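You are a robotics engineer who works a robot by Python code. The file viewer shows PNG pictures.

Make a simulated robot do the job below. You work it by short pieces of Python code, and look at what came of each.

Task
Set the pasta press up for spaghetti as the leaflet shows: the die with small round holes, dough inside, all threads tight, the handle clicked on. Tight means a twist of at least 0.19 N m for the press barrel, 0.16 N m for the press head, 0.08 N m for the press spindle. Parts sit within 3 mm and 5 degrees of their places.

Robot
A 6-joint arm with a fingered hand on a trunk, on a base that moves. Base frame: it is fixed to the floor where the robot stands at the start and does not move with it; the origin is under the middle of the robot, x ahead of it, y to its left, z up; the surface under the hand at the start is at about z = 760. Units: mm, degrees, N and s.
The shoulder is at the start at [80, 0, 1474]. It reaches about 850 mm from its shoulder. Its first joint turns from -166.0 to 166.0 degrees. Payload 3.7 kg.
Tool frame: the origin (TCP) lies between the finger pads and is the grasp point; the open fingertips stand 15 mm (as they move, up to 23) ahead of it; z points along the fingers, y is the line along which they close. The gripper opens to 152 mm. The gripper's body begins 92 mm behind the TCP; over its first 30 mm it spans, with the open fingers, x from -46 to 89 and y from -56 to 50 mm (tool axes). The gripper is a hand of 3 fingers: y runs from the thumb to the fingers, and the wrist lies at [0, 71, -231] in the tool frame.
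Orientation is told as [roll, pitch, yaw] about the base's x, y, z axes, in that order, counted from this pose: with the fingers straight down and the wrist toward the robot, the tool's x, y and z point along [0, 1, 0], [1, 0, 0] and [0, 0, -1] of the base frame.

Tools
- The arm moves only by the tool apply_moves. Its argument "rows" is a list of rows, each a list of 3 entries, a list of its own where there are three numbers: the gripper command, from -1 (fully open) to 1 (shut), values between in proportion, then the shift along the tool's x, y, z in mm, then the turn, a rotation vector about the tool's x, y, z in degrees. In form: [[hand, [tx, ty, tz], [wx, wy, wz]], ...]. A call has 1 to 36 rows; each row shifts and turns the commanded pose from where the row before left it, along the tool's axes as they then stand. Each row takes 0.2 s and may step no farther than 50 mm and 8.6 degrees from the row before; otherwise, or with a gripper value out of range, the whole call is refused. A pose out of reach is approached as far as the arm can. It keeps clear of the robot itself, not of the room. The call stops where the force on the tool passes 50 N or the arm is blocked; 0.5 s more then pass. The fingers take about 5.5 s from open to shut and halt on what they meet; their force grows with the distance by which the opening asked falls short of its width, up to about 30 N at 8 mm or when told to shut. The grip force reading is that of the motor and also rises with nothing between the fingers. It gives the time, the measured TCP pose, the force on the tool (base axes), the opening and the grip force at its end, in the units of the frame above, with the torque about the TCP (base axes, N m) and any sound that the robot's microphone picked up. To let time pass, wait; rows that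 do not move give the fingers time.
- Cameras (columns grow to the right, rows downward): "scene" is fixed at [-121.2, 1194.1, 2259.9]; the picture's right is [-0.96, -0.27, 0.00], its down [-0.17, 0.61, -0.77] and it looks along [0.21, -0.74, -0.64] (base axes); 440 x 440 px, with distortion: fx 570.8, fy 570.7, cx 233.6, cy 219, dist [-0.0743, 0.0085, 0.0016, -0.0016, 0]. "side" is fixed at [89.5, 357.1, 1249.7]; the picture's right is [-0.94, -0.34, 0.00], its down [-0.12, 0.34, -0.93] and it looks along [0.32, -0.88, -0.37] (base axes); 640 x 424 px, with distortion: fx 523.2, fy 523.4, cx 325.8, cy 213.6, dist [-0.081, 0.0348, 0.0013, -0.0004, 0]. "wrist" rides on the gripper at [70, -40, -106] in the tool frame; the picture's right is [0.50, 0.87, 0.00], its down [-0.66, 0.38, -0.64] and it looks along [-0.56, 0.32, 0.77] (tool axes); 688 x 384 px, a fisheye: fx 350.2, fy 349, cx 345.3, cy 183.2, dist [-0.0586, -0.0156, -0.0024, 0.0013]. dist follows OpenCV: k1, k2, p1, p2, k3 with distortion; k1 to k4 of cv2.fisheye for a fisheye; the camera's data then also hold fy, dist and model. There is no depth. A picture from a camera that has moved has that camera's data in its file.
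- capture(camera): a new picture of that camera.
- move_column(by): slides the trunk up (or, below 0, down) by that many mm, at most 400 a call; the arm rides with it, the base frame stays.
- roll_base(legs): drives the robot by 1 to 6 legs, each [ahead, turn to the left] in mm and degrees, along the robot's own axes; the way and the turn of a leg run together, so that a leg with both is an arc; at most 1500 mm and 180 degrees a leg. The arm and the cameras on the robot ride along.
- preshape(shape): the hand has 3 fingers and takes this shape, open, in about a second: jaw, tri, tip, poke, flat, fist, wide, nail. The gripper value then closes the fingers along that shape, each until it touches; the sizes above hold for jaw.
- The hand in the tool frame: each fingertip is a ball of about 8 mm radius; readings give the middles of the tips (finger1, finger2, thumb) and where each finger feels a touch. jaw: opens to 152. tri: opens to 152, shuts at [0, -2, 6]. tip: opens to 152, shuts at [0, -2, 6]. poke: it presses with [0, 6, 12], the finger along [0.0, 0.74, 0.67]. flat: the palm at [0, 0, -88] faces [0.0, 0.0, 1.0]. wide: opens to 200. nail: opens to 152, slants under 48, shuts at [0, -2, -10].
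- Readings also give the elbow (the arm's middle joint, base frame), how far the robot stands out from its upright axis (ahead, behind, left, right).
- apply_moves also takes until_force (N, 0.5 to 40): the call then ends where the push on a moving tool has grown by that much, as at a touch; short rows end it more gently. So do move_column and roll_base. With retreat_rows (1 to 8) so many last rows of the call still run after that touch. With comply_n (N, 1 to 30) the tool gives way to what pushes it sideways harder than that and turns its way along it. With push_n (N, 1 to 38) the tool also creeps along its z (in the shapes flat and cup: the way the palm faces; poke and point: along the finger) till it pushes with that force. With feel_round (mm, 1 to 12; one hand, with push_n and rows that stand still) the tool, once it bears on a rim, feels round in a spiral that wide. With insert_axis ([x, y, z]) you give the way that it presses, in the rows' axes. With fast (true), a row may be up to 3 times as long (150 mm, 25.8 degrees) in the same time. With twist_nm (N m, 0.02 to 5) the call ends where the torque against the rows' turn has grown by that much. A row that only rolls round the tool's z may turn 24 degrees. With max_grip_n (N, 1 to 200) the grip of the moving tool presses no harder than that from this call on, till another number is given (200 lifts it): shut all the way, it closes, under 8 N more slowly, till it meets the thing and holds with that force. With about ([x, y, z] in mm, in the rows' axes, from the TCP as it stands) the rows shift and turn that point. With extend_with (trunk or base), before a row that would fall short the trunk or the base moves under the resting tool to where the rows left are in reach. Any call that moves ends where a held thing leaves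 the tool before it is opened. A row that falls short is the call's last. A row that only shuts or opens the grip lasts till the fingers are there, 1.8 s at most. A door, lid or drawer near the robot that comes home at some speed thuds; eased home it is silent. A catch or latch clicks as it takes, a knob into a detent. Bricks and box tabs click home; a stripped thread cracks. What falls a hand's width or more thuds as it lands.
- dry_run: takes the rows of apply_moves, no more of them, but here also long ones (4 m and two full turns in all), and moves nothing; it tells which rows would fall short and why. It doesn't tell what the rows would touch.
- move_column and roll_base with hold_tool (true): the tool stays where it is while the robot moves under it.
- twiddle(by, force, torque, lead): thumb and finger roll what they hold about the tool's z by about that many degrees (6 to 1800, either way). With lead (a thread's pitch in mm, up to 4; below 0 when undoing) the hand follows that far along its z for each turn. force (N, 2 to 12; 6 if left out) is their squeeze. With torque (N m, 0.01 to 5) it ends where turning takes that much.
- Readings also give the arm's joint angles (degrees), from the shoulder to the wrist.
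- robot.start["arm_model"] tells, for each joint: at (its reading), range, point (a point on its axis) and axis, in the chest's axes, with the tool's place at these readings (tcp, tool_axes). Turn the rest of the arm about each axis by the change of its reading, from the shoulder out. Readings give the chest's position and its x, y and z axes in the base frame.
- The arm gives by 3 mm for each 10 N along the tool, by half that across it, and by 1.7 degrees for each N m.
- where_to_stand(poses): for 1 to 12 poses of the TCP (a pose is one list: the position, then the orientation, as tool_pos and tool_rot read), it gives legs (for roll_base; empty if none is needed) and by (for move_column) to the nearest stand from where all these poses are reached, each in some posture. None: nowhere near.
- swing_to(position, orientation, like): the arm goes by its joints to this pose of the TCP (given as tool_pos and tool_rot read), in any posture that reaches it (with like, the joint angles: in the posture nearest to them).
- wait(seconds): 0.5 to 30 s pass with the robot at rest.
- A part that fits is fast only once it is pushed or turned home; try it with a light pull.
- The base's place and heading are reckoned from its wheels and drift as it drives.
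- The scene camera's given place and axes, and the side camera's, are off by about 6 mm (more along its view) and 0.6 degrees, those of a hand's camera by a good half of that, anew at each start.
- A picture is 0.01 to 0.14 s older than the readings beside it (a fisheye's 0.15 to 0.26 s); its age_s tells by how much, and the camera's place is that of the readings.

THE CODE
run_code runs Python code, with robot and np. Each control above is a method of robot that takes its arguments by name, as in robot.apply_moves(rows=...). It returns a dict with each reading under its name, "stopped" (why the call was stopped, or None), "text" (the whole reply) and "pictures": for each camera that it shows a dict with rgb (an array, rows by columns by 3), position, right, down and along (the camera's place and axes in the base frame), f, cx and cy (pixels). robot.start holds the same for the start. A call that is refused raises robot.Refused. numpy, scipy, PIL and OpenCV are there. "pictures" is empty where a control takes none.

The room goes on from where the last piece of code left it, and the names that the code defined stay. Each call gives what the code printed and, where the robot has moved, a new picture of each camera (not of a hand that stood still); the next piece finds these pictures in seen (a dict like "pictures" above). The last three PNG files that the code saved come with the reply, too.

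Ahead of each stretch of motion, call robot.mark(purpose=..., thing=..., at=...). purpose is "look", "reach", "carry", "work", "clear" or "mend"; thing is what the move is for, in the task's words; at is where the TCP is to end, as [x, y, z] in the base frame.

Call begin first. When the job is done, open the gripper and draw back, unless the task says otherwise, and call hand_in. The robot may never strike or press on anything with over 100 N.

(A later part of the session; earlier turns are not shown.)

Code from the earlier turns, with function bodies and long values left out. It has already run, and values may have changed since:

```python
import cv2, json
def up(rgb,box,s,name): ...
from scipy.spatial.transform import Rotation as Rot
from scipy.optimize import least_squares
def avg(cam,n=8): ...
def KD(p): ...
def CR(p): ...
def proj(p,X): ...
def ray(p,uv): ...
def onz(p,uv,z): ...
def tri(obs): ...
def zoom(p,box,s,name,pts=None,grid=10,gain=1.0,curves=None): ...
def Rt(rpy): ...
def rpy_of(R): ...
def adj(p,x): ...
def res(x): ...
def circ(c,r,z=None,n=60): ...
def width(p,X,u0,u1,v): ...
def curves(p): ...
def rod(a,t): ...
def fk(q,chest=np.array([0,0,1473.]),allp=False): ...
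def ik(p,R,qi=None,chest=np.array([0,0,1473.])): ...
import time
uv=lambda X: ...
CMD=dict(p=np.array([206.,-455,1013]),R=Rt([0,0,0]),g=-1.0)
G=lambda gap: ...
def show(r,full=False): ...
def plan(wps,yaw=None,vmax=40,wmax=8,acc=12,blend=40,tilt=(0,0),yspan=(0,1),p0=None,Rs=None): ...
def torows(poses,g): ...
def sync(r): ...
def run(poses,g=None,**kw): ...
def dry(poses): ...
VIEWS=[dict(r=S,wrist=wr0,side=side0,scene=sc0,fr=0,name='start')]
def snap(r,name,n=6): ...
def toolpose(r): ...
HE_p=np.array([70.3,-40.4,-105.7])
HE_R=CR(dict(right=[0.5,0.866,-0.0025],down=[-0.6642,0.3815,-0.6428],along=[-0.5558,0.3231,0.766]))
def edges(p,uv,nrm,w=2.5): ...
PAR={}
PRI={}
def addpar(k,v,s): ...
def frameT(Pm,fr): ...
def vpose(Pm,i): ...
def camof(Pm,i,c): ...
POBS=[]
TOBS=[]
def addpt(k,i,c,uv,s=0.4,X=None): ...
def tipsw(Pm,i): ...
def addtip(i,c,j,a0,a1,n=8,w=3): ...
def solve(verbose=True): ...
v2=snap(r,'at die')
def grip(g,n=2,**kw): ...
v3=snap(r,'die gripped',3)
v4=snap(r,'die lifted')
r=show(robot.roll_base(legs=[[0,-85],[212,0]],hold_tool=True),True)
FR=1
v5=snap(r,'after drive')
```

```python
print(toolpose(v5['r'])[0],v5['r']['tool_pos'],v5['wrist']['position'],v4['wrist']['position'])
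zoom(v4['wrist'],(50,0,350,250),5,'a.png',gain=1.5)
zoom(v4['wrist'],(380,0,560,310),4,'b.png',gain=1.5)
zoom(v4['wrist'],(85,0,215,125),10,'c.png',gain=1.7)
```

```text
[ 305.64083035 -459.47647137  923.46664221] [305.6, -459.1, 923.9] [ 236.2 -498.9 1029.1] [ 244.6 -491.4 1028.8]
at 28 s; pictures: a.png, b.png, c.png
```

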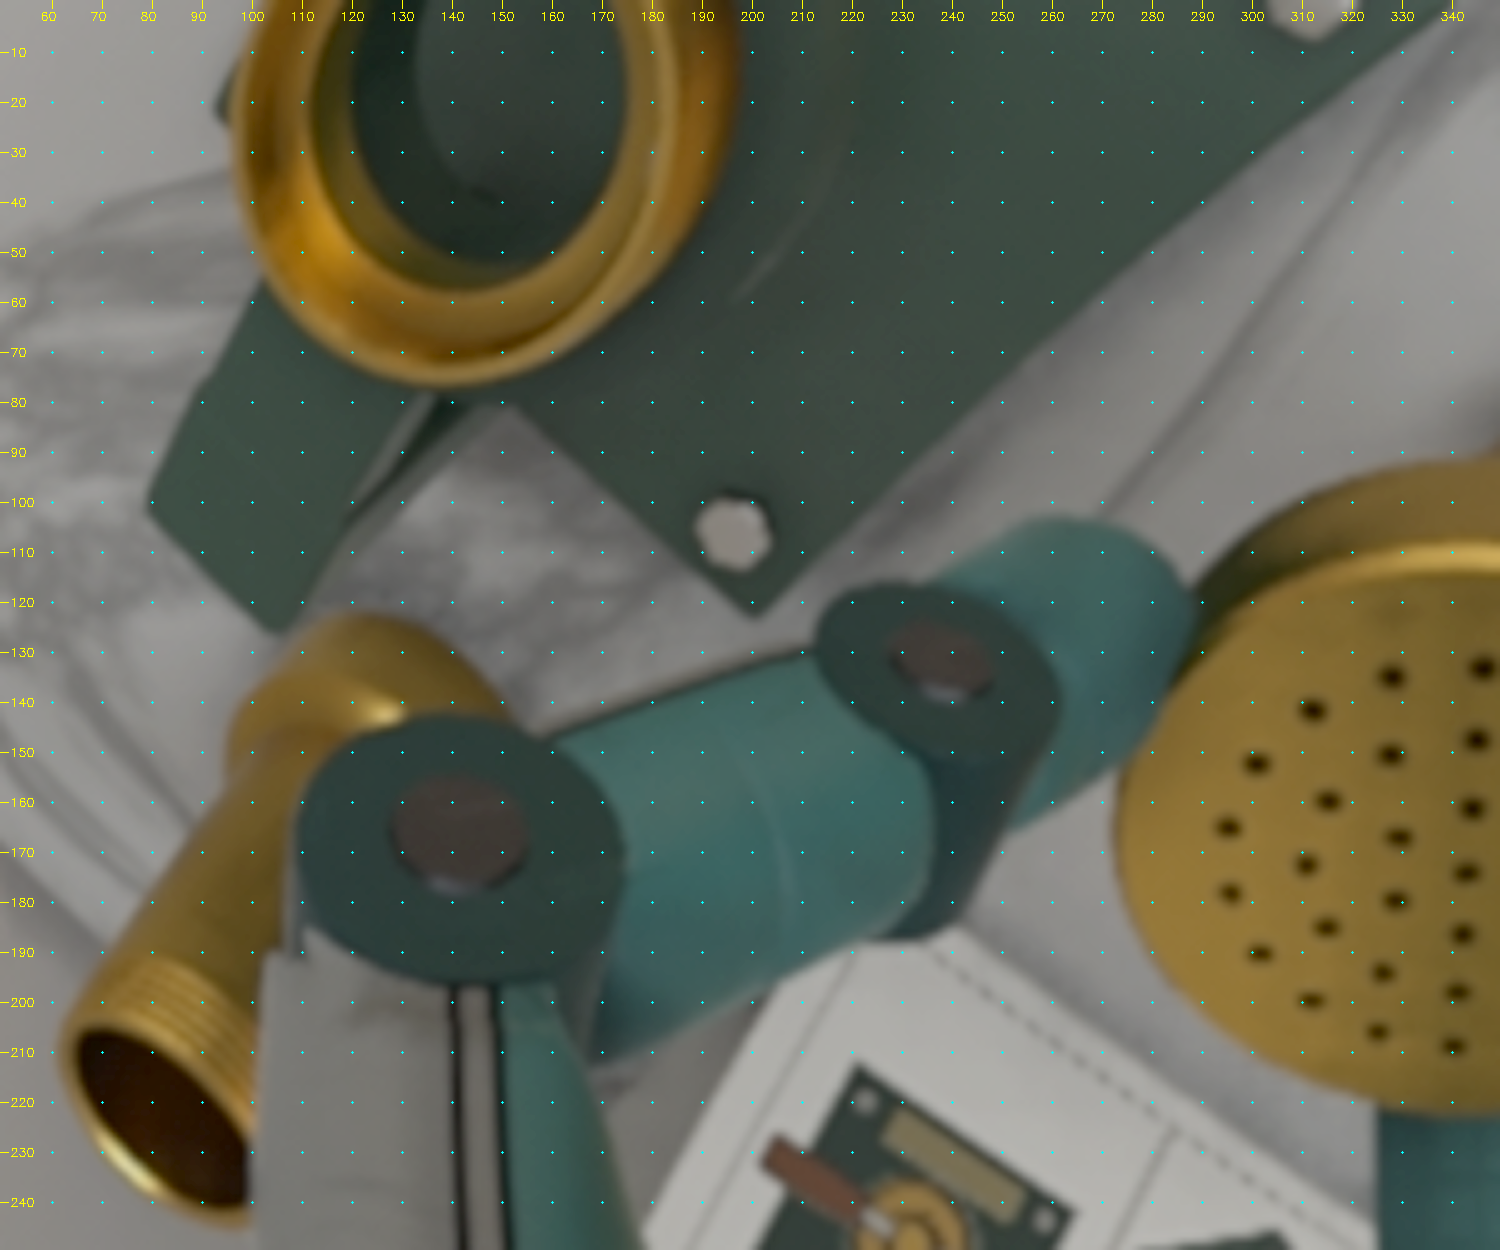

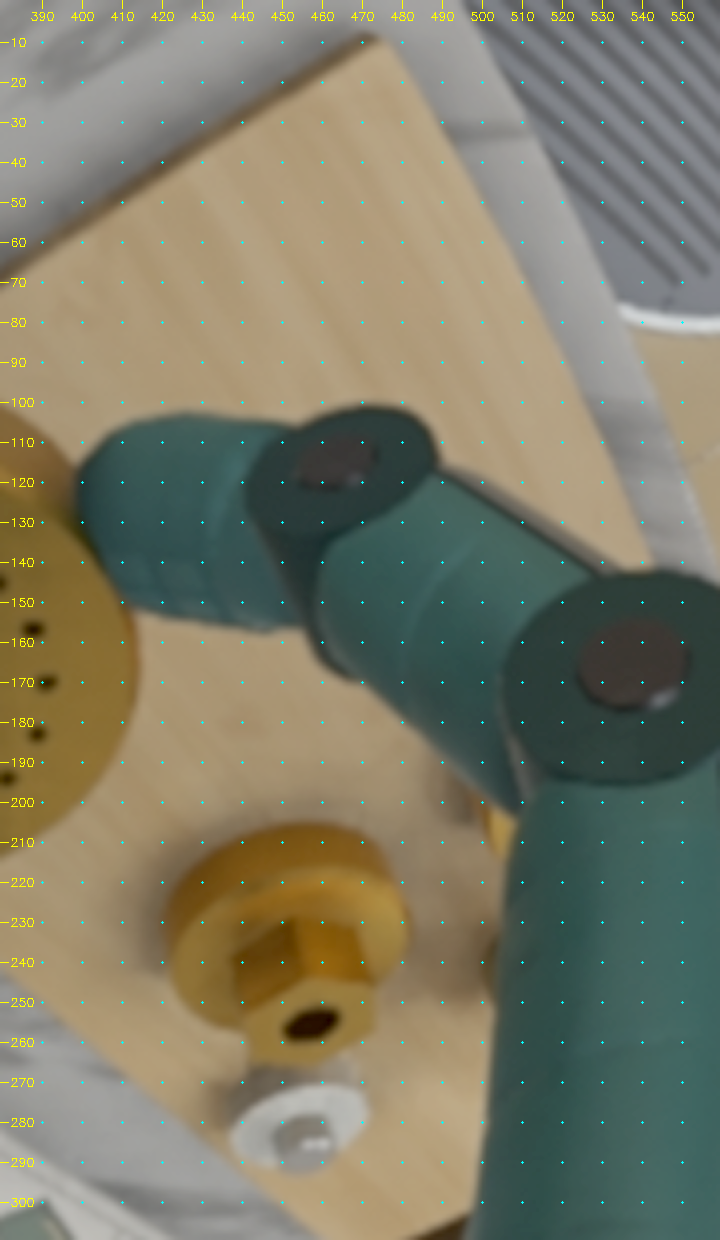

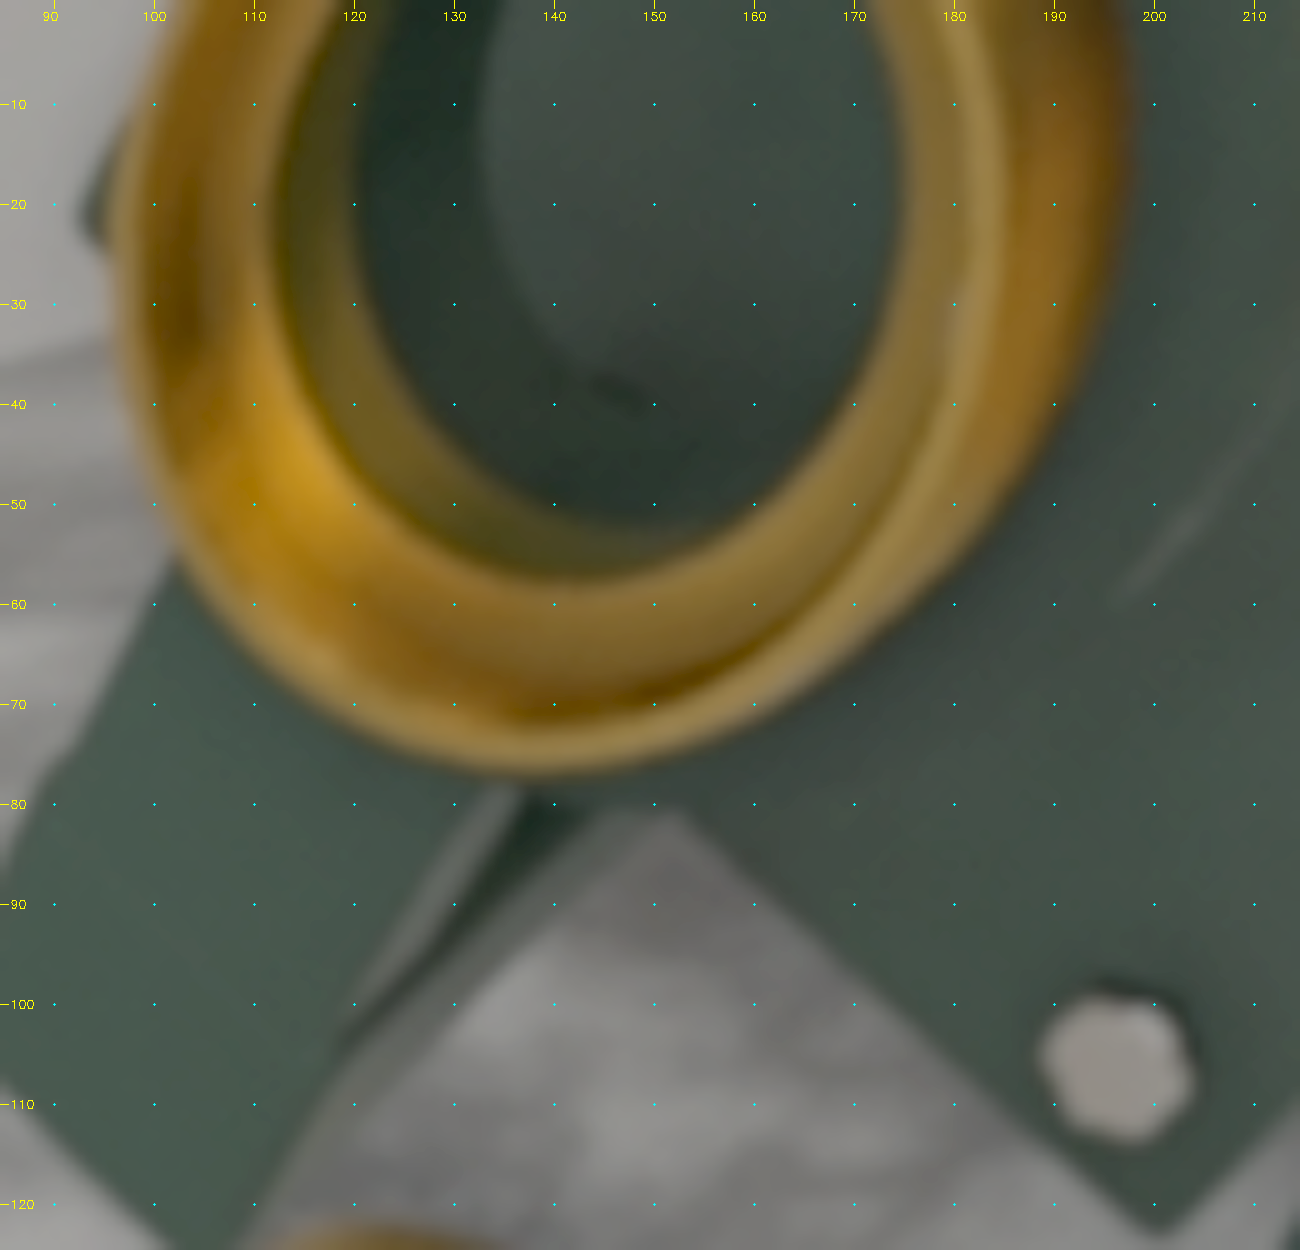

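```python
COBS=[]  # (object, circle, view, cam, pixels, sigma)
def circ_res(q,c,r_,z,e):
    # pixel distance of edge points from a level circle
    X=onz(q,e,z); d=X[:,:2]-c; a=np.arctan2(d[:,1],d[:,0])
    P_=lambda a,rr:proj(q,np.c_[c[0]+rr*np.cos(a),c[1]+rr*np.sin(a),np.full(len(a),z)])
    p0=P_(a,r_); t=P_(a+.01,r_)-P_(a-.01,r_); t/=np.linalg.norm(t,axis=1)[:,None]
    return (e-p0)[:,0]*t[:,1]-(e-p0)[:,1]*t[:,0]
def solve(verbose=True,only=None):
    ks=[k for k in PAR if only is None or k in only]; sz=np.cumsum([0]+[len(PAR[k]) for k in ks])
    grp={}
    for n,(k,i,c,u_,s) in enumerate(POBS): grp.setdefault((i if c=='wrist' else 0,c),[]).append(n)
    UV=np.array([p[3] for p in POBS]); SG=np.array([p[4] for p in POBS])
    def f(x):
        Pm=dict(PAR); Pm.update({k:x[a:b] for k,a,b in zip(ks,sz,sz[1:])}); C={}
        def cam(i,c):
            key=(i if c=='wrist' else 0,c)
            if key not in C: C[key]=camof(Pm,*key)
            return C[key]
        E=np.zeros_like(UV)
        for key,ns in grp.items(): E[ns]=proj(cam(*key),[Pm['X'+POBS[n][0]] for n in ns])
        r=[((E-UV)/SG[:,None]).ravel()]
        for i,c,j,e in TOBS:
            q=cam(i,c); d=ray(q,e); X=tipsw(Pm,i)[j]-q['position']
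            r.append((np.linalg.norm(np.cross(d,X),axis=1)-Pm['tipr'][0])/(1.0 if c=='wrist' else 1.2))
        for ob,ci,i,c,e,s in COBS: r.append(circ_res(cam(i,c),Pm['O'+ob],*Pm['C'+ci],e)/s)
        r+=[(Pm[k]-PRI[k][0])/PRI[k][1] for k in ks]
        return np.concatenate(r)
    s=least_squares(f,np.concatenate([PAR[k] for k in ks]),loss='soft_l1',f_scale=2,max_nfev=15,x_scale='jac',ftol=1e-4)
    sig=np.sqrt(np.diag(np.linalg.inv(s.jac.T@s.jac)))
    for k,a,b in zip(ks,sz,sz[1:]):
        PAR[k]=s.x[a:b]
        if verbose and not k.startswith(('X_','Xl')): print(k,PAR[k].round(2),'+-',sig[a:b].round(1))
    print('cost',s.cost,len(s.fun)-len(s.x))
    for (k,i,c,u_,s_),e in zip(POBS,s.fun[:2*len(POBS)].reshape(-1,2)):
        if np.abs(e).max()>2.5: print('  outlier',k,i,c,(e*s_).round(1))
def addview(i): addpar('v%d'%i,np.zeros(6),[.4]*3+[.12]*3)
for i in (0,1,2,4,5): addview(i)
addpar('fr1',[10.5,7.5,1.0],[30,30,3])
def gray(p): return cv2.cvtColor(p['rgb'],cv2.COLOR_RGB2GRAY)
def lk(a,b,pts): 
    q,st,er=cv2.calcOpticalFlowPyrLK(gray(a),gray(b),np.float32(pts).reshape(-1,1,2),None,winSize=(17,17),maxLevel=0); return q.reshape(-1,2)
p4={'boltC':(196.2,106.5),'head':(457.2,255.7),'piston':(455.2,288.3),'boardc':(475,9.5),'barrel':(82.5,223.3),'_fa1':(221.2,212.3),'_fa2':(264.8,242.3)}
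p5=lk(v4['wrist'],v5['wrist'],list(p4.values())); print((p5-np.array(list(p4.values()))).round(2))
for (k,u4),u5 in zip(p4.items(),p5):
    s=1 if k in('piston','boardc','barrel') else .4
    addpt(k,4,'wrist',u4,s,X=[510,-480,790] if k[0]=='_' else None)
    if k!='barrel': addpt(k,5,'wrist',u5,s)
addpt('_fa1',1,'wrist',(66,237.3),.5); addpt('_fa1',0,'wrist',(530.6,172.3),.5)
for n,(a,b) in enumerate([((342.8,49.5),(346.9,130)),((339.8,103.1),(341.1,205.4)),((311.7,71.3),(296.3,162)),((371.1,73.6),(391.7,166.6))]):
    addpt('_h%d'%n,1,'wrist',a,.25,X=[313,-340,786]); addpt('_h%d'%n,2,'wrist',b,.25)
addpt('die',2,'wrist',(343.7,170.7),.25)
TOBS.append((2,'wrist',0,np.array([(423,115),(425.5,102),(432,94.5),(426,127.5)]))); TOBS.append((2,'wrist',2,np.array([(266.5,115),(263.5,103),(256,95),(263,128.)])))
PRI['Xdie']=(np.array([313,-340,786.3]),np.array([300,300,.7])); PRI['Xboardc']=(np.array([230,-384,772.3]),np.array([300,300,.5])); PRI['Xbc2']=(np.array([417,-453,772.3]),np.array([300,300,.5]))
addpar('Oring',[318.6,-572.8],[30,30]); addpar('Crtop',[30.5,867],[3,5]); addpar('Cseat',[23,860],[3,5]); addpar('Crbot',[31,853],[3,5])
A_=lambda l:np.array(l,float)
COBS+=[('ring','rtop',4,'wrist',A_([(95.3,22),(96.8,40),(102,54.5),(110,65.3),(122,73.8),(138,77),(152,74.7),(162,70.3),(100.7,3)]),.7),
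('ring','seat',4,'wrist',A_([(111.8,22),(114.5,39),(122,50),(132,56.3),(142,58),(152,55.7),(161,50),(169,40),(175,20),(173,4),(116,5)]),.7),
('ring','rtop',0,'wrist',A_([(357.5,218),(366,225),(382,228.5),(397,226),(408,219),(415,209)]),.7),
('ring','seat',0,'wrist',A_([(363,203),(366.5,212),(373,216.7),(383,218.3),(395,215),(403,208),(405.3,200)]),.7)]
t=time.time(); solve(); print(time.time()-t)
def tofr(X,fr=None):
    A,t=frameT(PAR,FR if fr is None else fr); X=np.r_[X,0][:3]; return A.T@(X-t)
print('ring in readings',tofr(PAR['Oring']))
```

```text
[[ 1.21  0.48]
 [-0.1   0.11]
 [-0.06 -0.07]
 [ 0.26  1.32]
 [-0.27 -1.92]
 [ 0.98 -0.05]
 [ 0.68 -0.21]]
side [-1.27 -2.04 -2.13 -0.01  0.16  0.02] +- [2.2 1.8 2.6 0.2 0.1 0.1]
scene [-4.12 -1.3  -1.08 -0.12  0.5  -0.4 ] +- [5.1 4.2 4.7 0.1 0.2 0.2]
he [ 0.01 -0.37  2.63  0.02  0.07  0.19] +- [0.5 0.5 0.8 0.1 0.1 0.1]
tipr [8.73 0.19] +- [0.2 0.7]
XboltA [ 290.47 -491.41  774.98] +- [0.7 0.9 1.4]
XboltB [ 244.76 -613.67  772.8 ] +- [0.9 1.7 2. ]
XboltC [ 414.61 -538.98  774.94] +- [1.  0.8 1.3]
Xbarrel [ 512.18 -605.51  869.2 ] +- [1.5 1.4 1.3]
Xhead [ 425.1  -253.48  814.34] +- [0.8 0.8 0.9]
Xhub [ 265.78 -814.09  777.27] +- [2.5 9.2 6.2]
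Xring [ 318.61 -572.77  868.02] +- [1.9 2.8 2.9]
Xpiston [ 489.21 -186.24  798.71] +- [1.4 1.3 1.3]
Xdough [ 395.98 -161.02  830.76] +- [0.8 1.  1.1]
Xdie [ 313.55 -340.24  785.98] +- [0.5 0.4 0.6]
Xdie5 [ 342.37 -219.38  787.91] +- [0.7 0.7 0.9]
Xspindle [ 393.95 -396.92  880.58] +- [1.8 1.2 1.6]
Xboardc [ 231.01 -384.56  771.35] +- [0.8 0.9 0.7]
Xbc2 [ 418.05 -453.67  779.21] +- [7.1 2.8 8.3]
v0 [-0.01  0.03 -0.04  0.    0.    0.02] +- [0.3 0.4 0.4 0.1 0.1 0.1]
v1 [ 0.05  0.   -0.03  0.05 -0.02 -0.14] +- [0.3 0.3 0.3 0.1 0.1 0.1]
v2 [-0.   -0.02 -0.   -0.11 -0.03 -0.01] +- [0.3 0.3 0.4 0.1 0.1 0.1]
v4 [-0.14  0.3  -0.11  0.09 -0.04 -0.  ] +- [0.3 0.4 0.3 0.1 0.1 0.1]
v5 [-0.16  0.11  0.01  0.04  0.02  0.04] +- [0.4 0.4 0.4 0.1 0.1 0.1]
fr1 [10.18  7.81  1.13] +- [0.9 0.9 0.2]
Oring [ 319.01 -573.14] +- [1.3 1.5]
Crtop [ 31.08 867.78] +- [0.7 2.4]
Cseat [ 22.63 860.44] +- [0.4 2.5]
Crbot [ 31. 853.] +- [3. 5.]
cost 1736.2495184690813 275
  outlier boltC 1 wrist [-1.2 -2.2]
  outlier bc2 0 wrist [ 0.7 -2.7]
  outlier _fa2 4 wrist [-5.   0.5]
  outlier _fa2 5 wrist [-5.1  0.2]
  outlier _fa1 1 wrist [ 29.3 -52.4]
  outlier _h0 1 wrist [0.4 2.9]
  outlier _h0 2 wrist [ -0.8 -17.8]
  outlier _h1 1 wrist [ -0.3 -13.1]
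  outlier _h2 1 wrist [23.3  0. ]
  outlier _h2 2 wrist [37.7 -0.2]
  outlier _h3 1 wrist [-24.4   1. ]
  outlier _h3 2 wrist [-39.2   0.1]
2.55133318901062
ring in readings [ 307.2307852  -580.70957484    0.        ]
at 28 s; pictures: none, as the robot has not moved
```

```python
def retri():
    for k in set(p[0] for p in POBS):
        ob=[(camof(PAR,i,c),u_) for kk,i,c,u_,s in POBS if kk==k]
        pos=np.array([q['position'] for q,_ in ob])
        if np.ptp(pos,axis=0).max()>30: PAR['X'+k]=tri(ob)[0]
        else: PAR['X'+k]=onz(ob[0][0],ob[0][1],PAR['X'+k][2])[0]
_ls=least_squares
import scipy.optimize as so
def least_squares(f,x0,**kw):
    if kw.get('loss')=='soft_l1':
        w=np.ones(len(f(x0)))
        for it in range(3):
            s=so.least_squares(lambda x:f(x)*w,x0,method='lm',ftol=1e-4,max_nfev=6*len(x0)); x0=s.x; e=f(x0); w=(1+(e/2)**2)**-.35
        s.fun=e; return s
    return so.least_squares(f,x0,**kw)
retri(); t=time.time(); solve(); print(time.time()-t)
print('ring in readings',tofr(PAR['Oring']))
```

```text
side [-0.62 -3.94 -2.66 -0.03  0.19  0.03] +- [2.1 1.8 2.5 0.2 0.1 0.1]
scene [-2.7  -4.16 -0.84 -0.12  0.64 -0.3 ] +- [4.7 4.4 4.7 0.1 0.2 0.2]
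he [-1.01 -0.03  3.76 -0.09  0.07  0.13] +- [0.5 0.4 0.8 0.1 0.1 0.1]
tipr [ 8.76 -0.16] +- [0.2 0.7]
XboltA [ 290.67 -491.27  776.01] +- [0.7 0.9 1.3]
XboltB [ 245.27 -612.34  774.47] +- [0.8 1.6 1.9]
XboltC [ 413.69 -538.21  775.94] +- [0.9 0.8 1.3]
Xbarrel [ 511.44 -604.22  869.72] +- [1.5 1.4 1.3]
Xhead [ 424.7  -253.94  814.49] +- [0.7 0.8 0.9]
Xhub [ 266.1  -809.86  779.75] +- [2.5 9.1 6.1]
Xring [ 318.45 -571.65  869.06] +- [1.9 2.7 2.9]
Xpiston [ 489.81 -187.48  798.28] +- [1.2 1.2 1.3]
Xdough [ 396.87 -163.22  830.2 ] +- [0.8 0.9 1. ]
Xdie [ 313.43 -340.31  786.84] +- [0.5 0.4 0.6]
Xdie5 [ 343.29 -220.6   788.32] +- [0.6 0.7 0.9]
Xspindle [ 393.98 -397.7   879.51] +- [1.8 1.2 1.7]
Xboardc [ 231.31 -384.84  772.13] +- [0.7 0.9 0.5]
Xbc2 [ 423.14 -455.97  772.26] +- [1.2 1.  0.5]
v0 [ 0.26  0.16 -0.18  0.02  0.09  0.06] +- [0.4 0.4 0.4 0.1 0.1 0.1]
v1 [-0.11 -0.57 -0.29  0.08 -0.   -0.68] +- [0.3 0.4 0.4 0.2 0.1 0.1]
v2 [ 0.23  0.03 -0.05  0.    0.   -0.  ] +- [0.3 0.3 0.4 0.1 0.1 0.1]
v4 [-0.38  0.05  0.32  0.01 -0.01  0.13] +- [0.3 0.4 0.4 0.1 0.1 0.1]
v5 [-0.    0.    0.29 -0.   -0.01  0.  ] +- [0.4 0.4 0.5 0.1 0.1 0.1]
fr1 [9.08 7.84 1.21] +- [0.9 0.8 0.2]
Oring [ 318.88 -571.24] +- [1.3 1.4]
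Crtop [ 31.08 869.07] +- [0.6 2.4]
Cseat [ 21.75 863.29] +- [0.4 2.4]
Crbot [ 31. 853.] +- [3. 5.]
cost 105.56939308222788 275
  outlier boltC 1 wrist [-2.2 -0.2]
  outlier bc2 0 wrist [ 0.2 -2.4]
  outlier _fa1 4 wrist [0.1 5.3]
  outlier _fa1 5 wrist [-0.   5.1]
  outlier _fa1 1 wrist [  6.  -49.3]
  outlier _fa1 0 wrist [-5.9  8.5]
6.6489417552948
ring in readings [ 308.13165033 -578.84480609    0.        ]
at 28 s; pictures: none, as the robot has not moved
```

```python
POBS[:]=[p for p in POBS if not(p[0]=='_fa1' and p[1]==1)]
retri(); solve()
print('ring in readings',tofr(PAR['Oring']))
def toolcam(v):
    q=dict(v['wrist']); h=PAR['he']; F=np.diag([1,-1,-1.])  # tool frame flipped so z is up
    q['position']=F@(HE_p+h[:3]); q['right'],q['down'],q['along']=HE_R@Rot.from_rotvec(np.radians(h[3:])).as_matrix().T@F; return q
tc=toolcam(v5)
c5=lk(v2['wrist'],v3['wrist'],[(343.7,170.7)]); c5=lk(v3['wrist'],v5['wrist'],c5); print(c5)
p2,R2=vpose(PAR,2); print('die in tool at v2',R2.T@(PAR['Xdie']-p2))
print(onz(tc,c5,-2.0))
```

```text
side [-0.51 -3.71 -1.74  0.01  0.24  0.03] +- [2.1 1.7 2.5 0.1 0.1 0.1]
scene [-2.42 -3.78 -0.47 -0.12  0.65 -0.31] +- [4.7 4.2 4.7 0.1 0.2 0.1]
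he [-0.59 -0.07  3.09 -0.01  0.06  0.14] +- [0.4 0.4 0.8 0.1 0.1 0.1]
tipr [ 8.72 -0.18] +- [0.2 0.7]
XboltA [ 290.45 -491.    776.06] +- [0.7 0.9 1.3]
XboltB [ 245.06 -612.44  774.33] +- [0.8 1.6 1.9]
XboltC [ 413.91 -538.38  775.46] +- [0.9 0.8 1.2]
Xbarrel [ 511.51 -604.06  869.71] +- [1.4 1.3 1.3]
Xhead [ 424.57 -253.6   814.42] +- [0.7 0.7 0.9]
Xhub [ 266.16 -811.14  779.05] +- [2.5 9.1 6.1]
Xring [ 318.46 -571.61  869.06] +- [1.9 2.7 2.9]
Xpiston [ 489.81 -187.32  798.2 ] +- [1.2 1.2 1.3]
Xdough [ 396.91 -163.    830.35] +- [0.8 0.9 1. ]
Xdie [ 313.46 -340.41  786.82] +- [0.5 0.4 0.6]
Xdie5 [ 343.32 -220.5   788.35] +- [0.6 0.7 0.8]
Xspindle [ 394.17 -397.77  880.2 ] +- [1.8 1.2 1.6]
Xboardc [ 230.87 -384.7   772.14] +- [0.7 0.9 0.5]
Xbc2 [ 424.23 -457.09  772.25] +- [1.1 0.8 0.5]
v0 [ 0.26  0.21 -0.13  0.02  0.07  0.09] +- [0.3 0.4 0.4 0.1 0.1 0.1]
v1 [-0.2  -0.32  0.09 -0.07 -0.06 -0.72] +- [0.3 0.3 0.3 0.1 0.1 0.1]
v2 [ 0.26 -0.09 -0.09  0.    0.   -0.01] +- [0.3 0.3 0.4 0.1 0.1 0.1]
v4 [-0.3   0.23  0.02  0.06  0.03  0.15] +- [0.3 0.4 0.3 0.1 0.1 0.1]
v5 [-0.    0.    0.07  0.02 -0.01  0.  ] +- [0.4 0.4 0.4 0.1 0.1 0.1]
fr1 [8.71 8.19 1.14] +- [0.8 0.9 0.2]
Oring [ 319.09 -571.73] +- [1.3 1.4]
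Crtop [ 31.17 868.59] +- [0.6 2.3]
Cseat [ 21.84 862.7 ] +- [0.4 2.4]
Crbot [ 31. 853.] +- [3. 5.]
cost 49.88593406974418 273
ring in readings [ 308.78352607 -579.71290418    0.        ]
[[343.68378 173.9791 ]]
die in tool at v2 [-0.4168462  -0.51417171  1.07636939]
[[-2.44108806 -0.62242593 -2.        ]]
at 28 s; pictures: none, as the robot has not moved
```

```python
def snap(r,name,n=5):
    time.sleep(0.45)
    v=dict(r=r,wrist=avg('wrist',n),side=avg('side',n),scene=avg('scene',2),fr=FR,name=name,cmd=dict(CMD)); VIEWS.append(v); v['i']=len(VIEWS)-1; return v
robot.mark(purpose='carry',thing='die with small round holes',at=[308,-580,882])
r=run(plan([(307.6,-579.7,924),(307.6,-579.7,905)],yaw=92,vmax=30,acc=6,blend=40))
v6=snap(r,'die over ring')
def ringcurves(q): return [proj(q,circ(PAR['Oring'],*PAR[k])) for k in('Crtop','Cseat','Crbot')]
q=camof(PAR,6,'wrist'); zoom(q,(230,30,460,240),6,'a.png',gain=1.6,curves=ringcurves(q))
zoom(q,(230,30,460,240),6,'b.png',gain=1.9)
q=camof(PAR,6,'side'); zoom(q,(335,165,415,245),14,'c.png',gain=1.6)
```

```text
clock: 30.0 | tool_pos: [309.3, -579.6, 903.0] | tool_rot: [0.1, 0.0, 92.0] | ft_force: [-0.8, 0.3, -2.4] | ft_torque: [-0.04, 0.03, 0.04] | finger_gap: 48.8 | finger_force: 15.5 | fingertips: [[26.9, 15.9, 6.3], [-28.2, 15.4, 6.2], [0.2, -31.7, 6.2]] | touch: [[22.9, 12.2, 6.0], [-22.5, 13.3, 6.8], [-0.2, -27.3, 6.1]] | joint angles: [-45.7, 8.5, 0.0, 87.3, -31.5, -70.5, -126.2] | joints allow a turn about the tool's z of: [90.0, -30.0] | robot x, y, heading: [24.6, -215.9, -84.0] | chest position: [23.6, -214.5, 1473.3]
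   err [ 1.7  0.1 -2. ] [-0.   0.1  0. ]
at 30 s; pictures: scene, wrist, side, a.png, b.png, c.png
```

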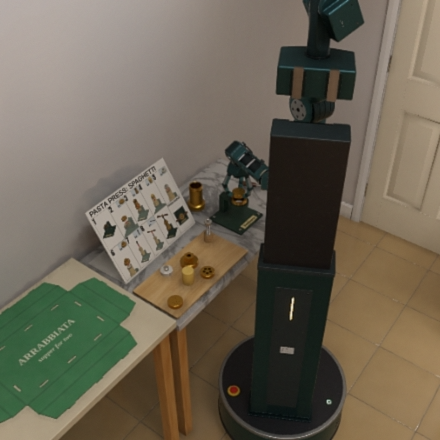

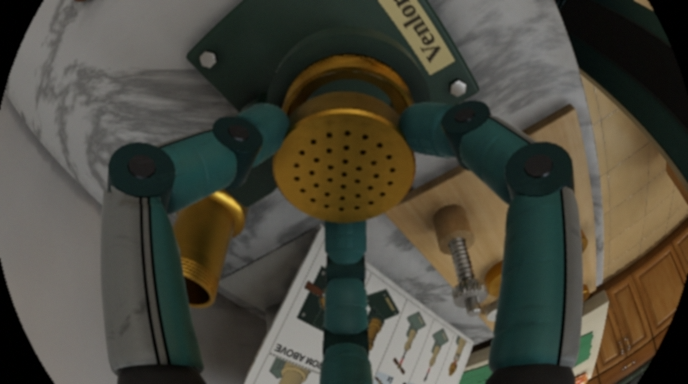

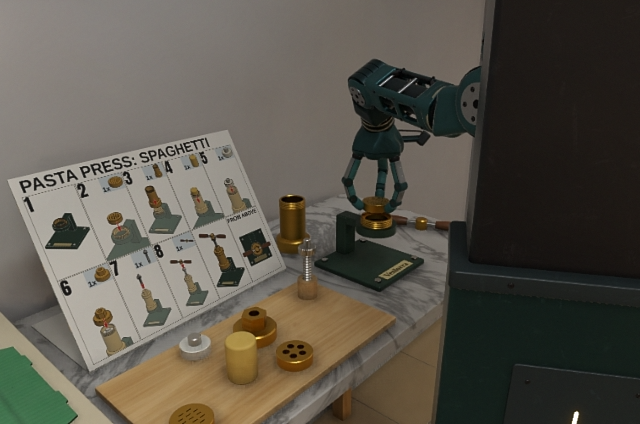

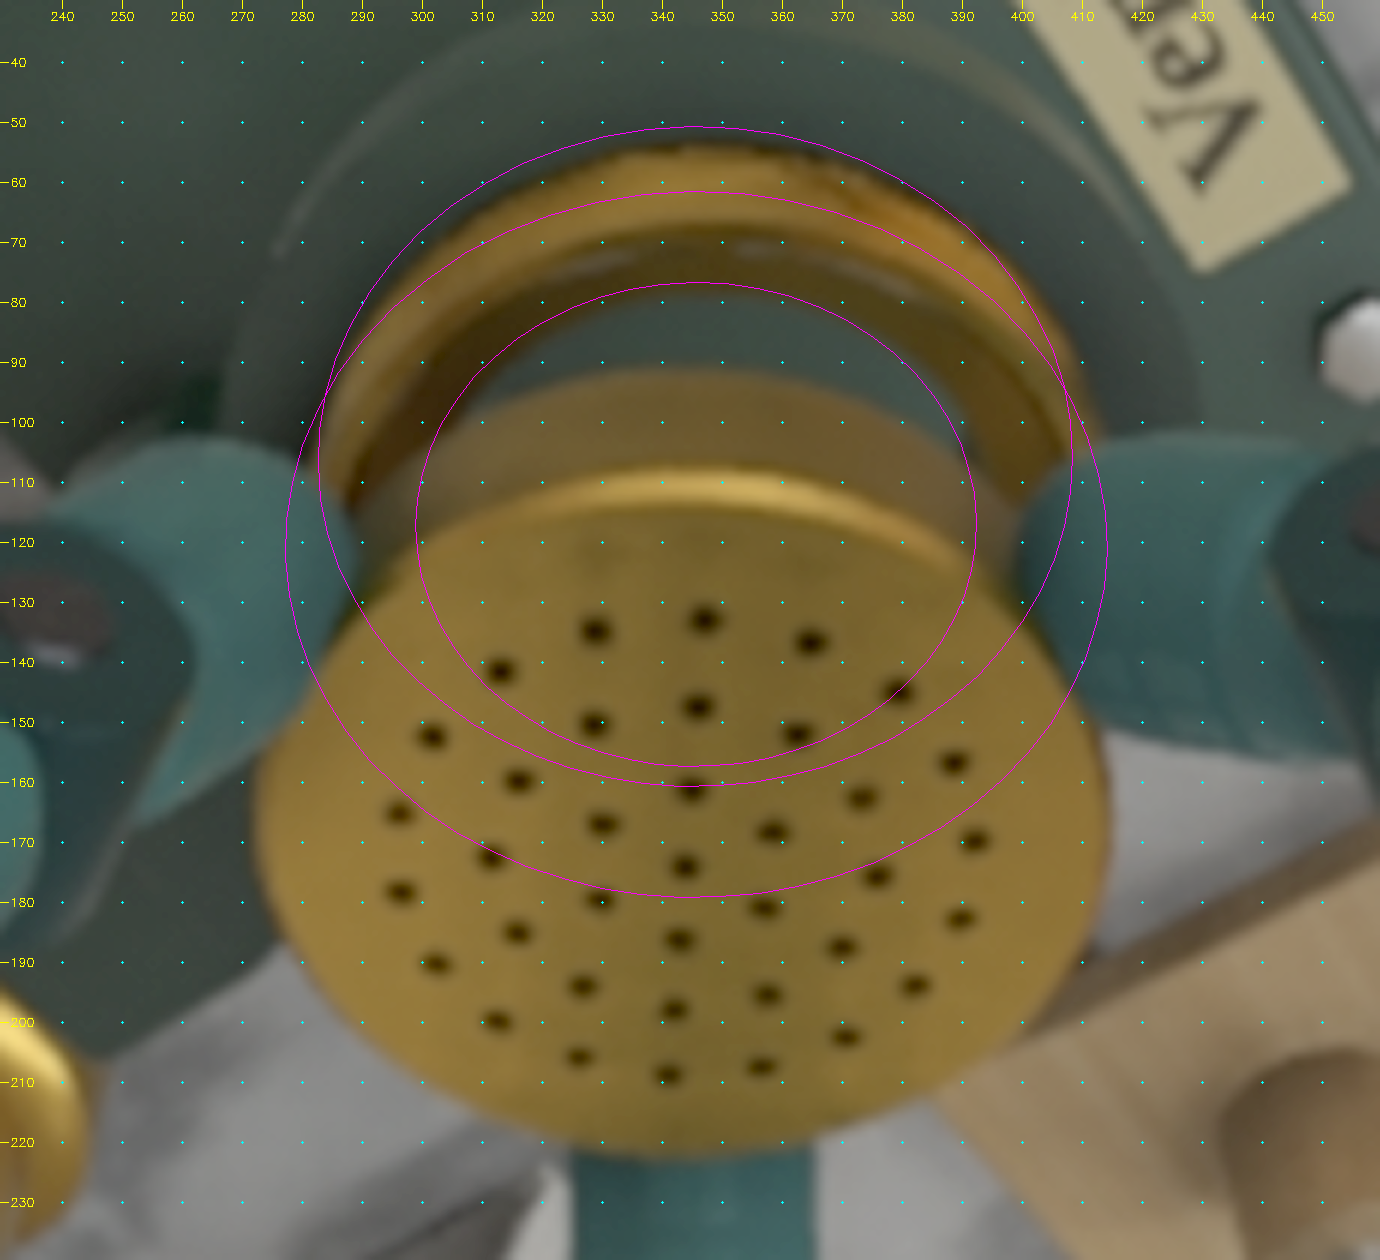

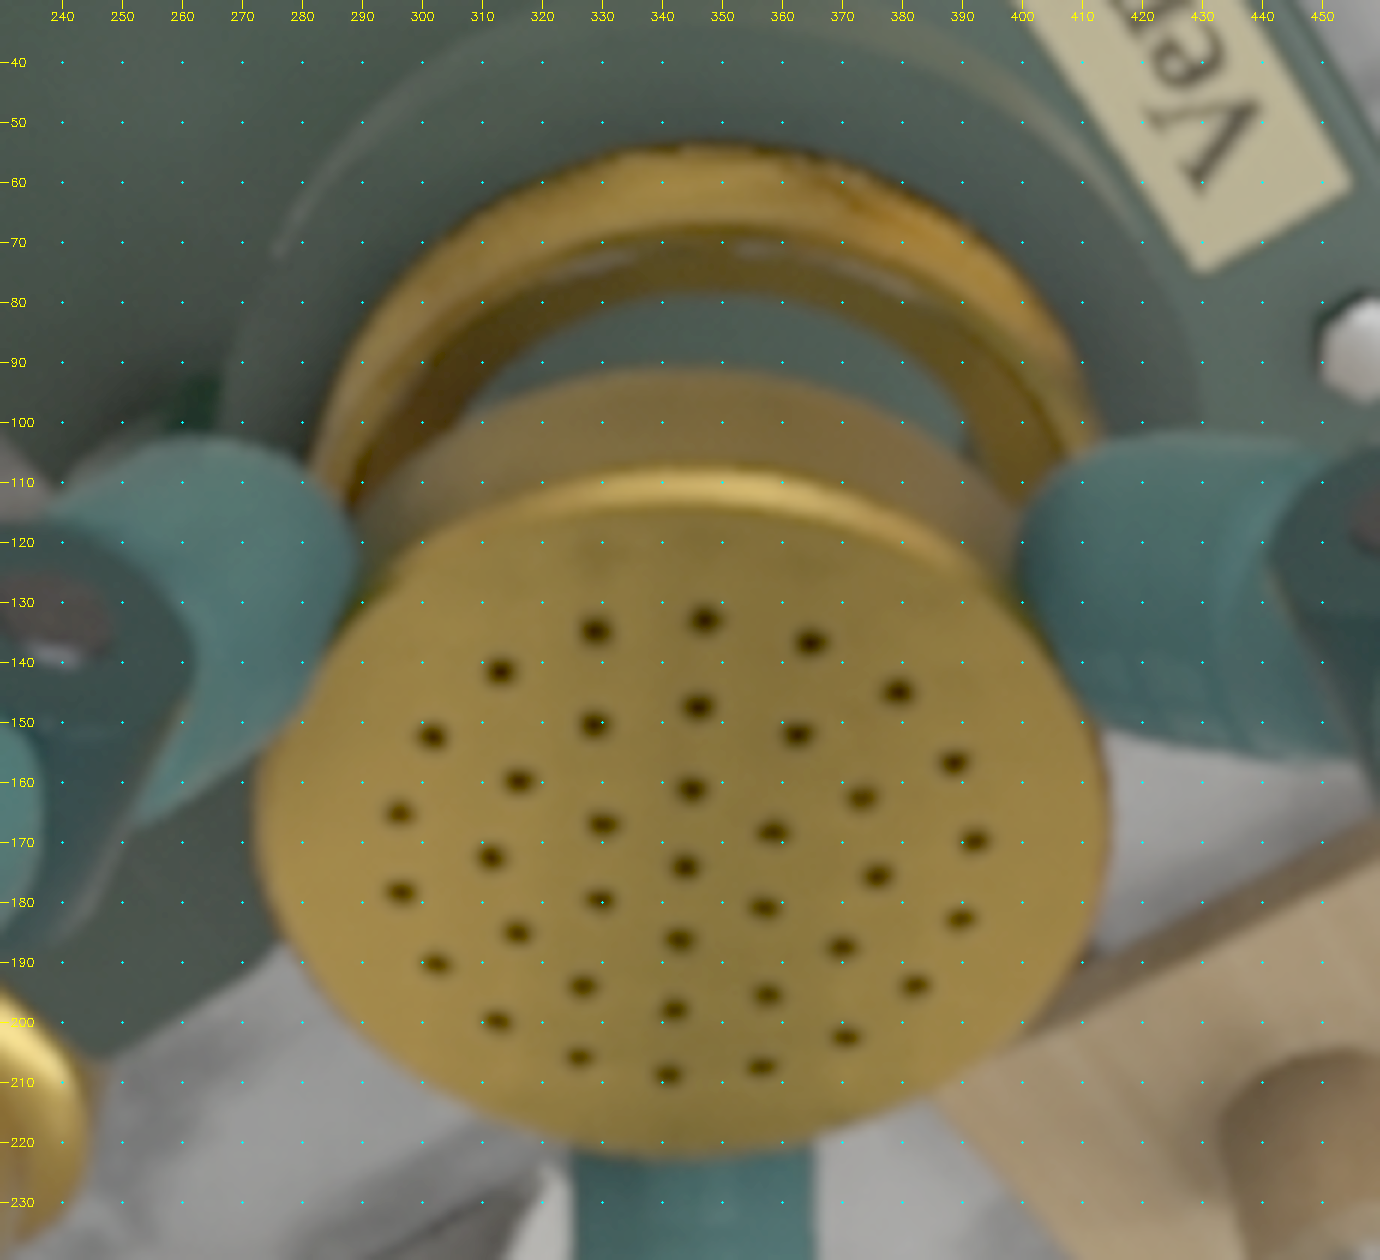

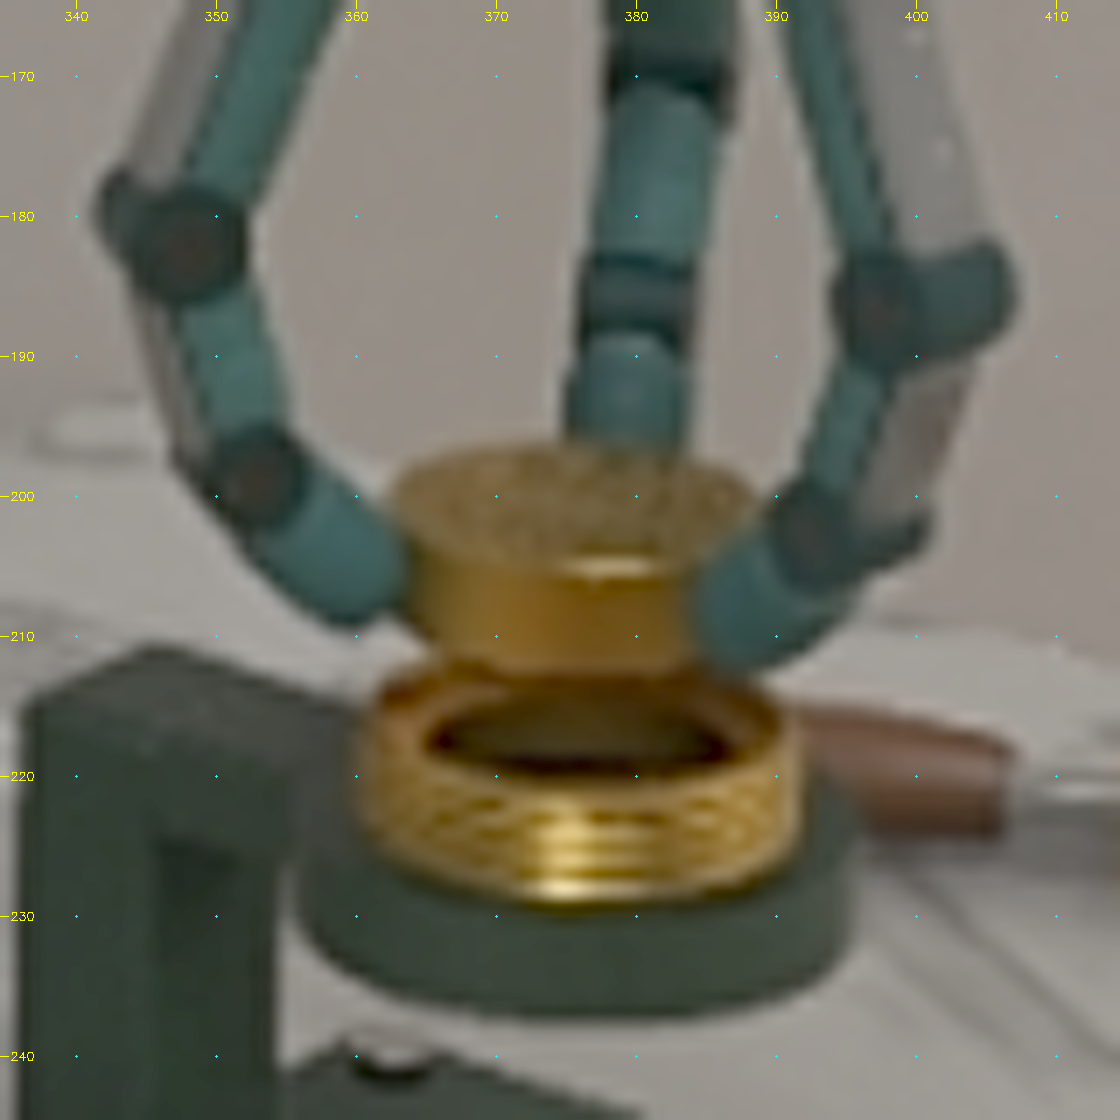

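```python
def addcirc(ob,ci,i,c,a0,a1,n=12,w=2.5,s=0.7,rel=True,add=True):
    # angles measured from the direction toward the camera
    q=camof(PAR,i,c); cen=PAR['O'+ob]; r_,z=PAR['C'+ci]; d=q['position'][:2]-cen
    a=np.radians(np.linspace(a0,a1,n))+np.arctan2(d[1],d[0])
    P_=lambda a:proj(q,np.c_[cen[0]+r_*np.cos(a),cen[1]+r_*np.sin(a),np.full(n,z)])
    t=P_(a+.01)-P_(a-.01); t/=np.linalg.norm(t,axis=1)[:,None]
    e=edges(q,P_(a),np.c_[t[:,1],-t[:,0]],w)
    if add: COBS.append((ob,ci,i,c,e,s))
    return e
addview(6)
addpar('Crin',[28.3,868],[2,5])
COBS.append(('ring','seat',6,'wrist',A_([(306.5,98.5),(316,89),(330,81.3),(347,78),(362,80),(377,87),(387,96.5),(391.5,104)]),.6))
COBS.append(('ring','rin',6,'wrist',A_([(287,110),(293,96),(305,82.5),(322,72),(347,66.7),(368,70.3),(385,78.8),(400,93.5),(407.5,106)]),.7))
COBS.append(('ring','rin',4,'wrist',A_([(98.7,22),(100.3,38),(138,72.6),(150,70.7),(160,66),(170,56.7),(178,41),(181.5,20)]),.7))
addpt('l1',6,'wrist',(430,75.5)); addpt('l2',6,'wrist',(455.5,60.5))
zoom(v6['wrist'],(420,60,520,330),5,'a.png',gain=1.5)
zoom(v6['wrist'],(160,30,280,320),5,'b.png',gain=1.5)
```

```text
at 30 s; pictures: a.png, b.png
```

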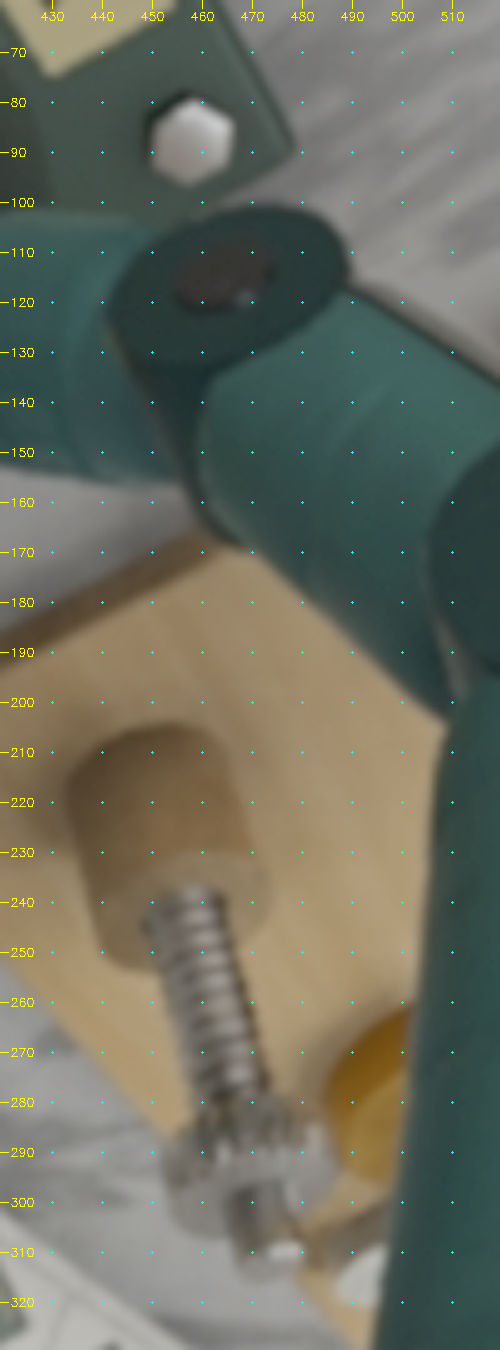

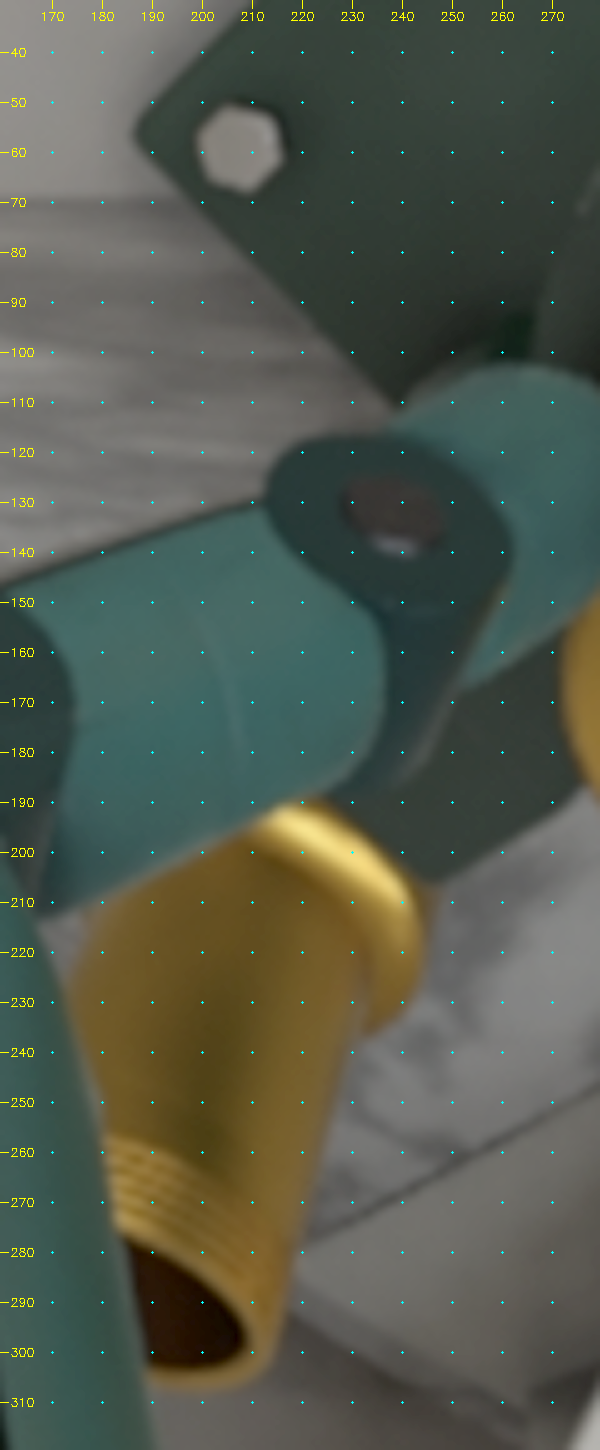

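```python
addpt('boltA',6,'wrist',(457.7,88.3)); addpt('spindle',6,'wrist',(473,312),1.)
addpt('boltD',6,'wrist',(207.3,59.2),X=[369,-660,775]); PRI['XboltD'][1][2]=1.5
addpar('Obarrel',[511.5,-604],[30,30]); addpar('Cbore',[23.5,869],[3,8])
for i,c,a0,a1 in [(0,'wrist',0,330),(0,'side',0,330)]: addcirc('barrel','bore',i,c,a0,a1,w=1.5)
COBS.append(('barrel','bore',6,'wrist',A_([(186,277.5),(196,282),(204.5,289),(208.7,297),(205,302.3),(197,303.6),(190,302.7)]),.7))
COBS.append(('barrel','bore',4,'wrist',A_([(65,211),(70,205.3),(80,207.7),(91,216.5),(99,227.5),(95,241.6),(86,239),(76,231),(68,220)]),.7))
retri(); solve()
p6,R6=vpose(PAR,6); tc=toolcam(v6)
for z in (0.5,1.2,2): 
    d=onz(tc,(343.9,174.1),-z)[0]*[1,-1,-1]; print(z,d.round(2),'die-ring',((p6+R6@d)[:2]-PAR['Oring']).round(2))
h=np.array([(347.1,133),(341.1,208.8),(296.2,165.2),(392.1,169.9)])
print('pattern',np.linalg.norm(PAR['X_h2']-PAR['X_h3']),np.linalg.norm(PAR['X_h0']-PAR['X_h1']),[(z,np.linalg.norm(np.diff(onz(tc,h,-z),axis=0),axis=1)[[2,0]].round(2)) for z in(0.5,1.2,2)])
print('ring in readings',tofr(PAR['Oring']),v6['tp'][0])
```

```text
side [-0.92 -3.16 -2.01 -0.02  0.22  0.05] +- [2.1 1.7 2.3 0.1 0.1 0.1]
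scene [-2.25 -3.31 -0.38 -0.13  0.67 -0.29] +- [4.6 4.2 4.7 0.1 0.2 0.1]
he [-0.57  0.09  3.18  0.03  0.04  0.14] +- [0.4 0.4 0.7 0.1 0.1 0.1]
tipr [ 8.73 -0.15] +- [0.2 0.7]
XboltA [ 290.34 -491.15  775.97] +- [0.5 0.6 0.9]
XboltB [ 245.15 -612.53  774.39] +- [0.8 1.5 1.7]
XboltC [ 413.97 -538.43  775.42] +- [0.9 0.7 1.2]
Xbarrel [ 511.7  -604.08  869.66] +- [1.4 1.3 1.2]
Xhead [ 424.64 -253.58  814.2 ] +- [0.7 0.7 0.8]
Xhub [ 266.26 -810.86  779.41] +- [2.4 8.8 5.9]
Xring [ 318.53 -571.61  869.11] +- [1.9 2.7 2.8]
Xpiston [ 489.95 -187.27  797.93] +- [1.2 1.2 1.2]
Xdough [ 397.02 -162.95  830.14] +- [0.8 0.9 1. ]
Xdie [ 313.51 -340.39  786.76] +- [0.5 0.4 0.6]
Xdie5 [ 343.42 -220.47  788.17] +- [0.6 0.6 0.8]
Xspindle [ 396.45 -398.64  879.55] +- [1.1 1.  1.1]
Xboardc [ 230.92 -384.76  772.13] +- [0.7 0.8 0.5]
Xbc2 [ 424.25 -457.13  772.25] +- [1.1 0.8 0.5]
v0 [ 0.31  0.14 -0.1   0.03  0.05  0.11] +- [0.3 0.4 0.3 0.1 0.1 0.1]
v1 [-0.18 -0.31  0.1  -0.07 -0.05 -0.74] +- [0.3 0.3 0.3 0.1 0.1 0.1]
v2 [ 0.31 -0.13 -0.08  0.    0.   -0.01] +- [0.3 0.3 0.4 0.1 0.1 0.1]
v4 [-0.44  0.35 -0.    0.04 -0.01  0.12] +- [0.3 0.4 0.3 0.1 0.1 0.1]
v5 [ 0.02 -0.02  0.08  0.02 -0.01 -0.02] +- [0.4 0.4 0.3 0.1 0.1 0.1]
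fr1 [8.68 8.22 1.16] +- [0.5 0.7 0.2]
Oring [ 318.41 -570.96] +- [0.6 0.6]
Crtop [ 30.9  869.85] +- [0.4 1. ]
Cseat [ 21.61 864.07] +- [0.1 0.9]
Crbot [ 31. 853.] +- [3. 5.]
v6 [-0.02  0.02 -0.04 -0.01  0.03  0.02] +- [0.4 0.4 0.3 0.1 0.1 0.1]
Crin [ 28.32 869.1 ] +- [0.2 0.9]
XboltD [ 368.66 -658.29  775.  ] +- [1.2 0.9 1.5]
Obarrel [ 511.27 -603.28] +- [1.2 1. ]
Cbore [ 22.6  870.38] +- [0.3 1. ]
cost 61.77035316064408 348
0.5 [-1.36  0.17  0.5 ] die-ring [ 2.38 -0.48]
1.2 [-1.85  0.45  1.2 ] die-ring [ 2.84 -0.17]
2 [-2.4   0.76  2.  ] die-ring [3.37 0.17]
pattern 35.39377506107045 35.449585028306565 [(0.5, array([35.82, 36.47])), (1.2, array([36.06, 36.72])), (2, array([36.34, 37.  ]))]
ring in readings [ 308.12522174 -578.953849      0.        ] [ 309.15357367 -579.72487278  902.41316946]
at 30 s; pictures: none, as the robot has not moved
```

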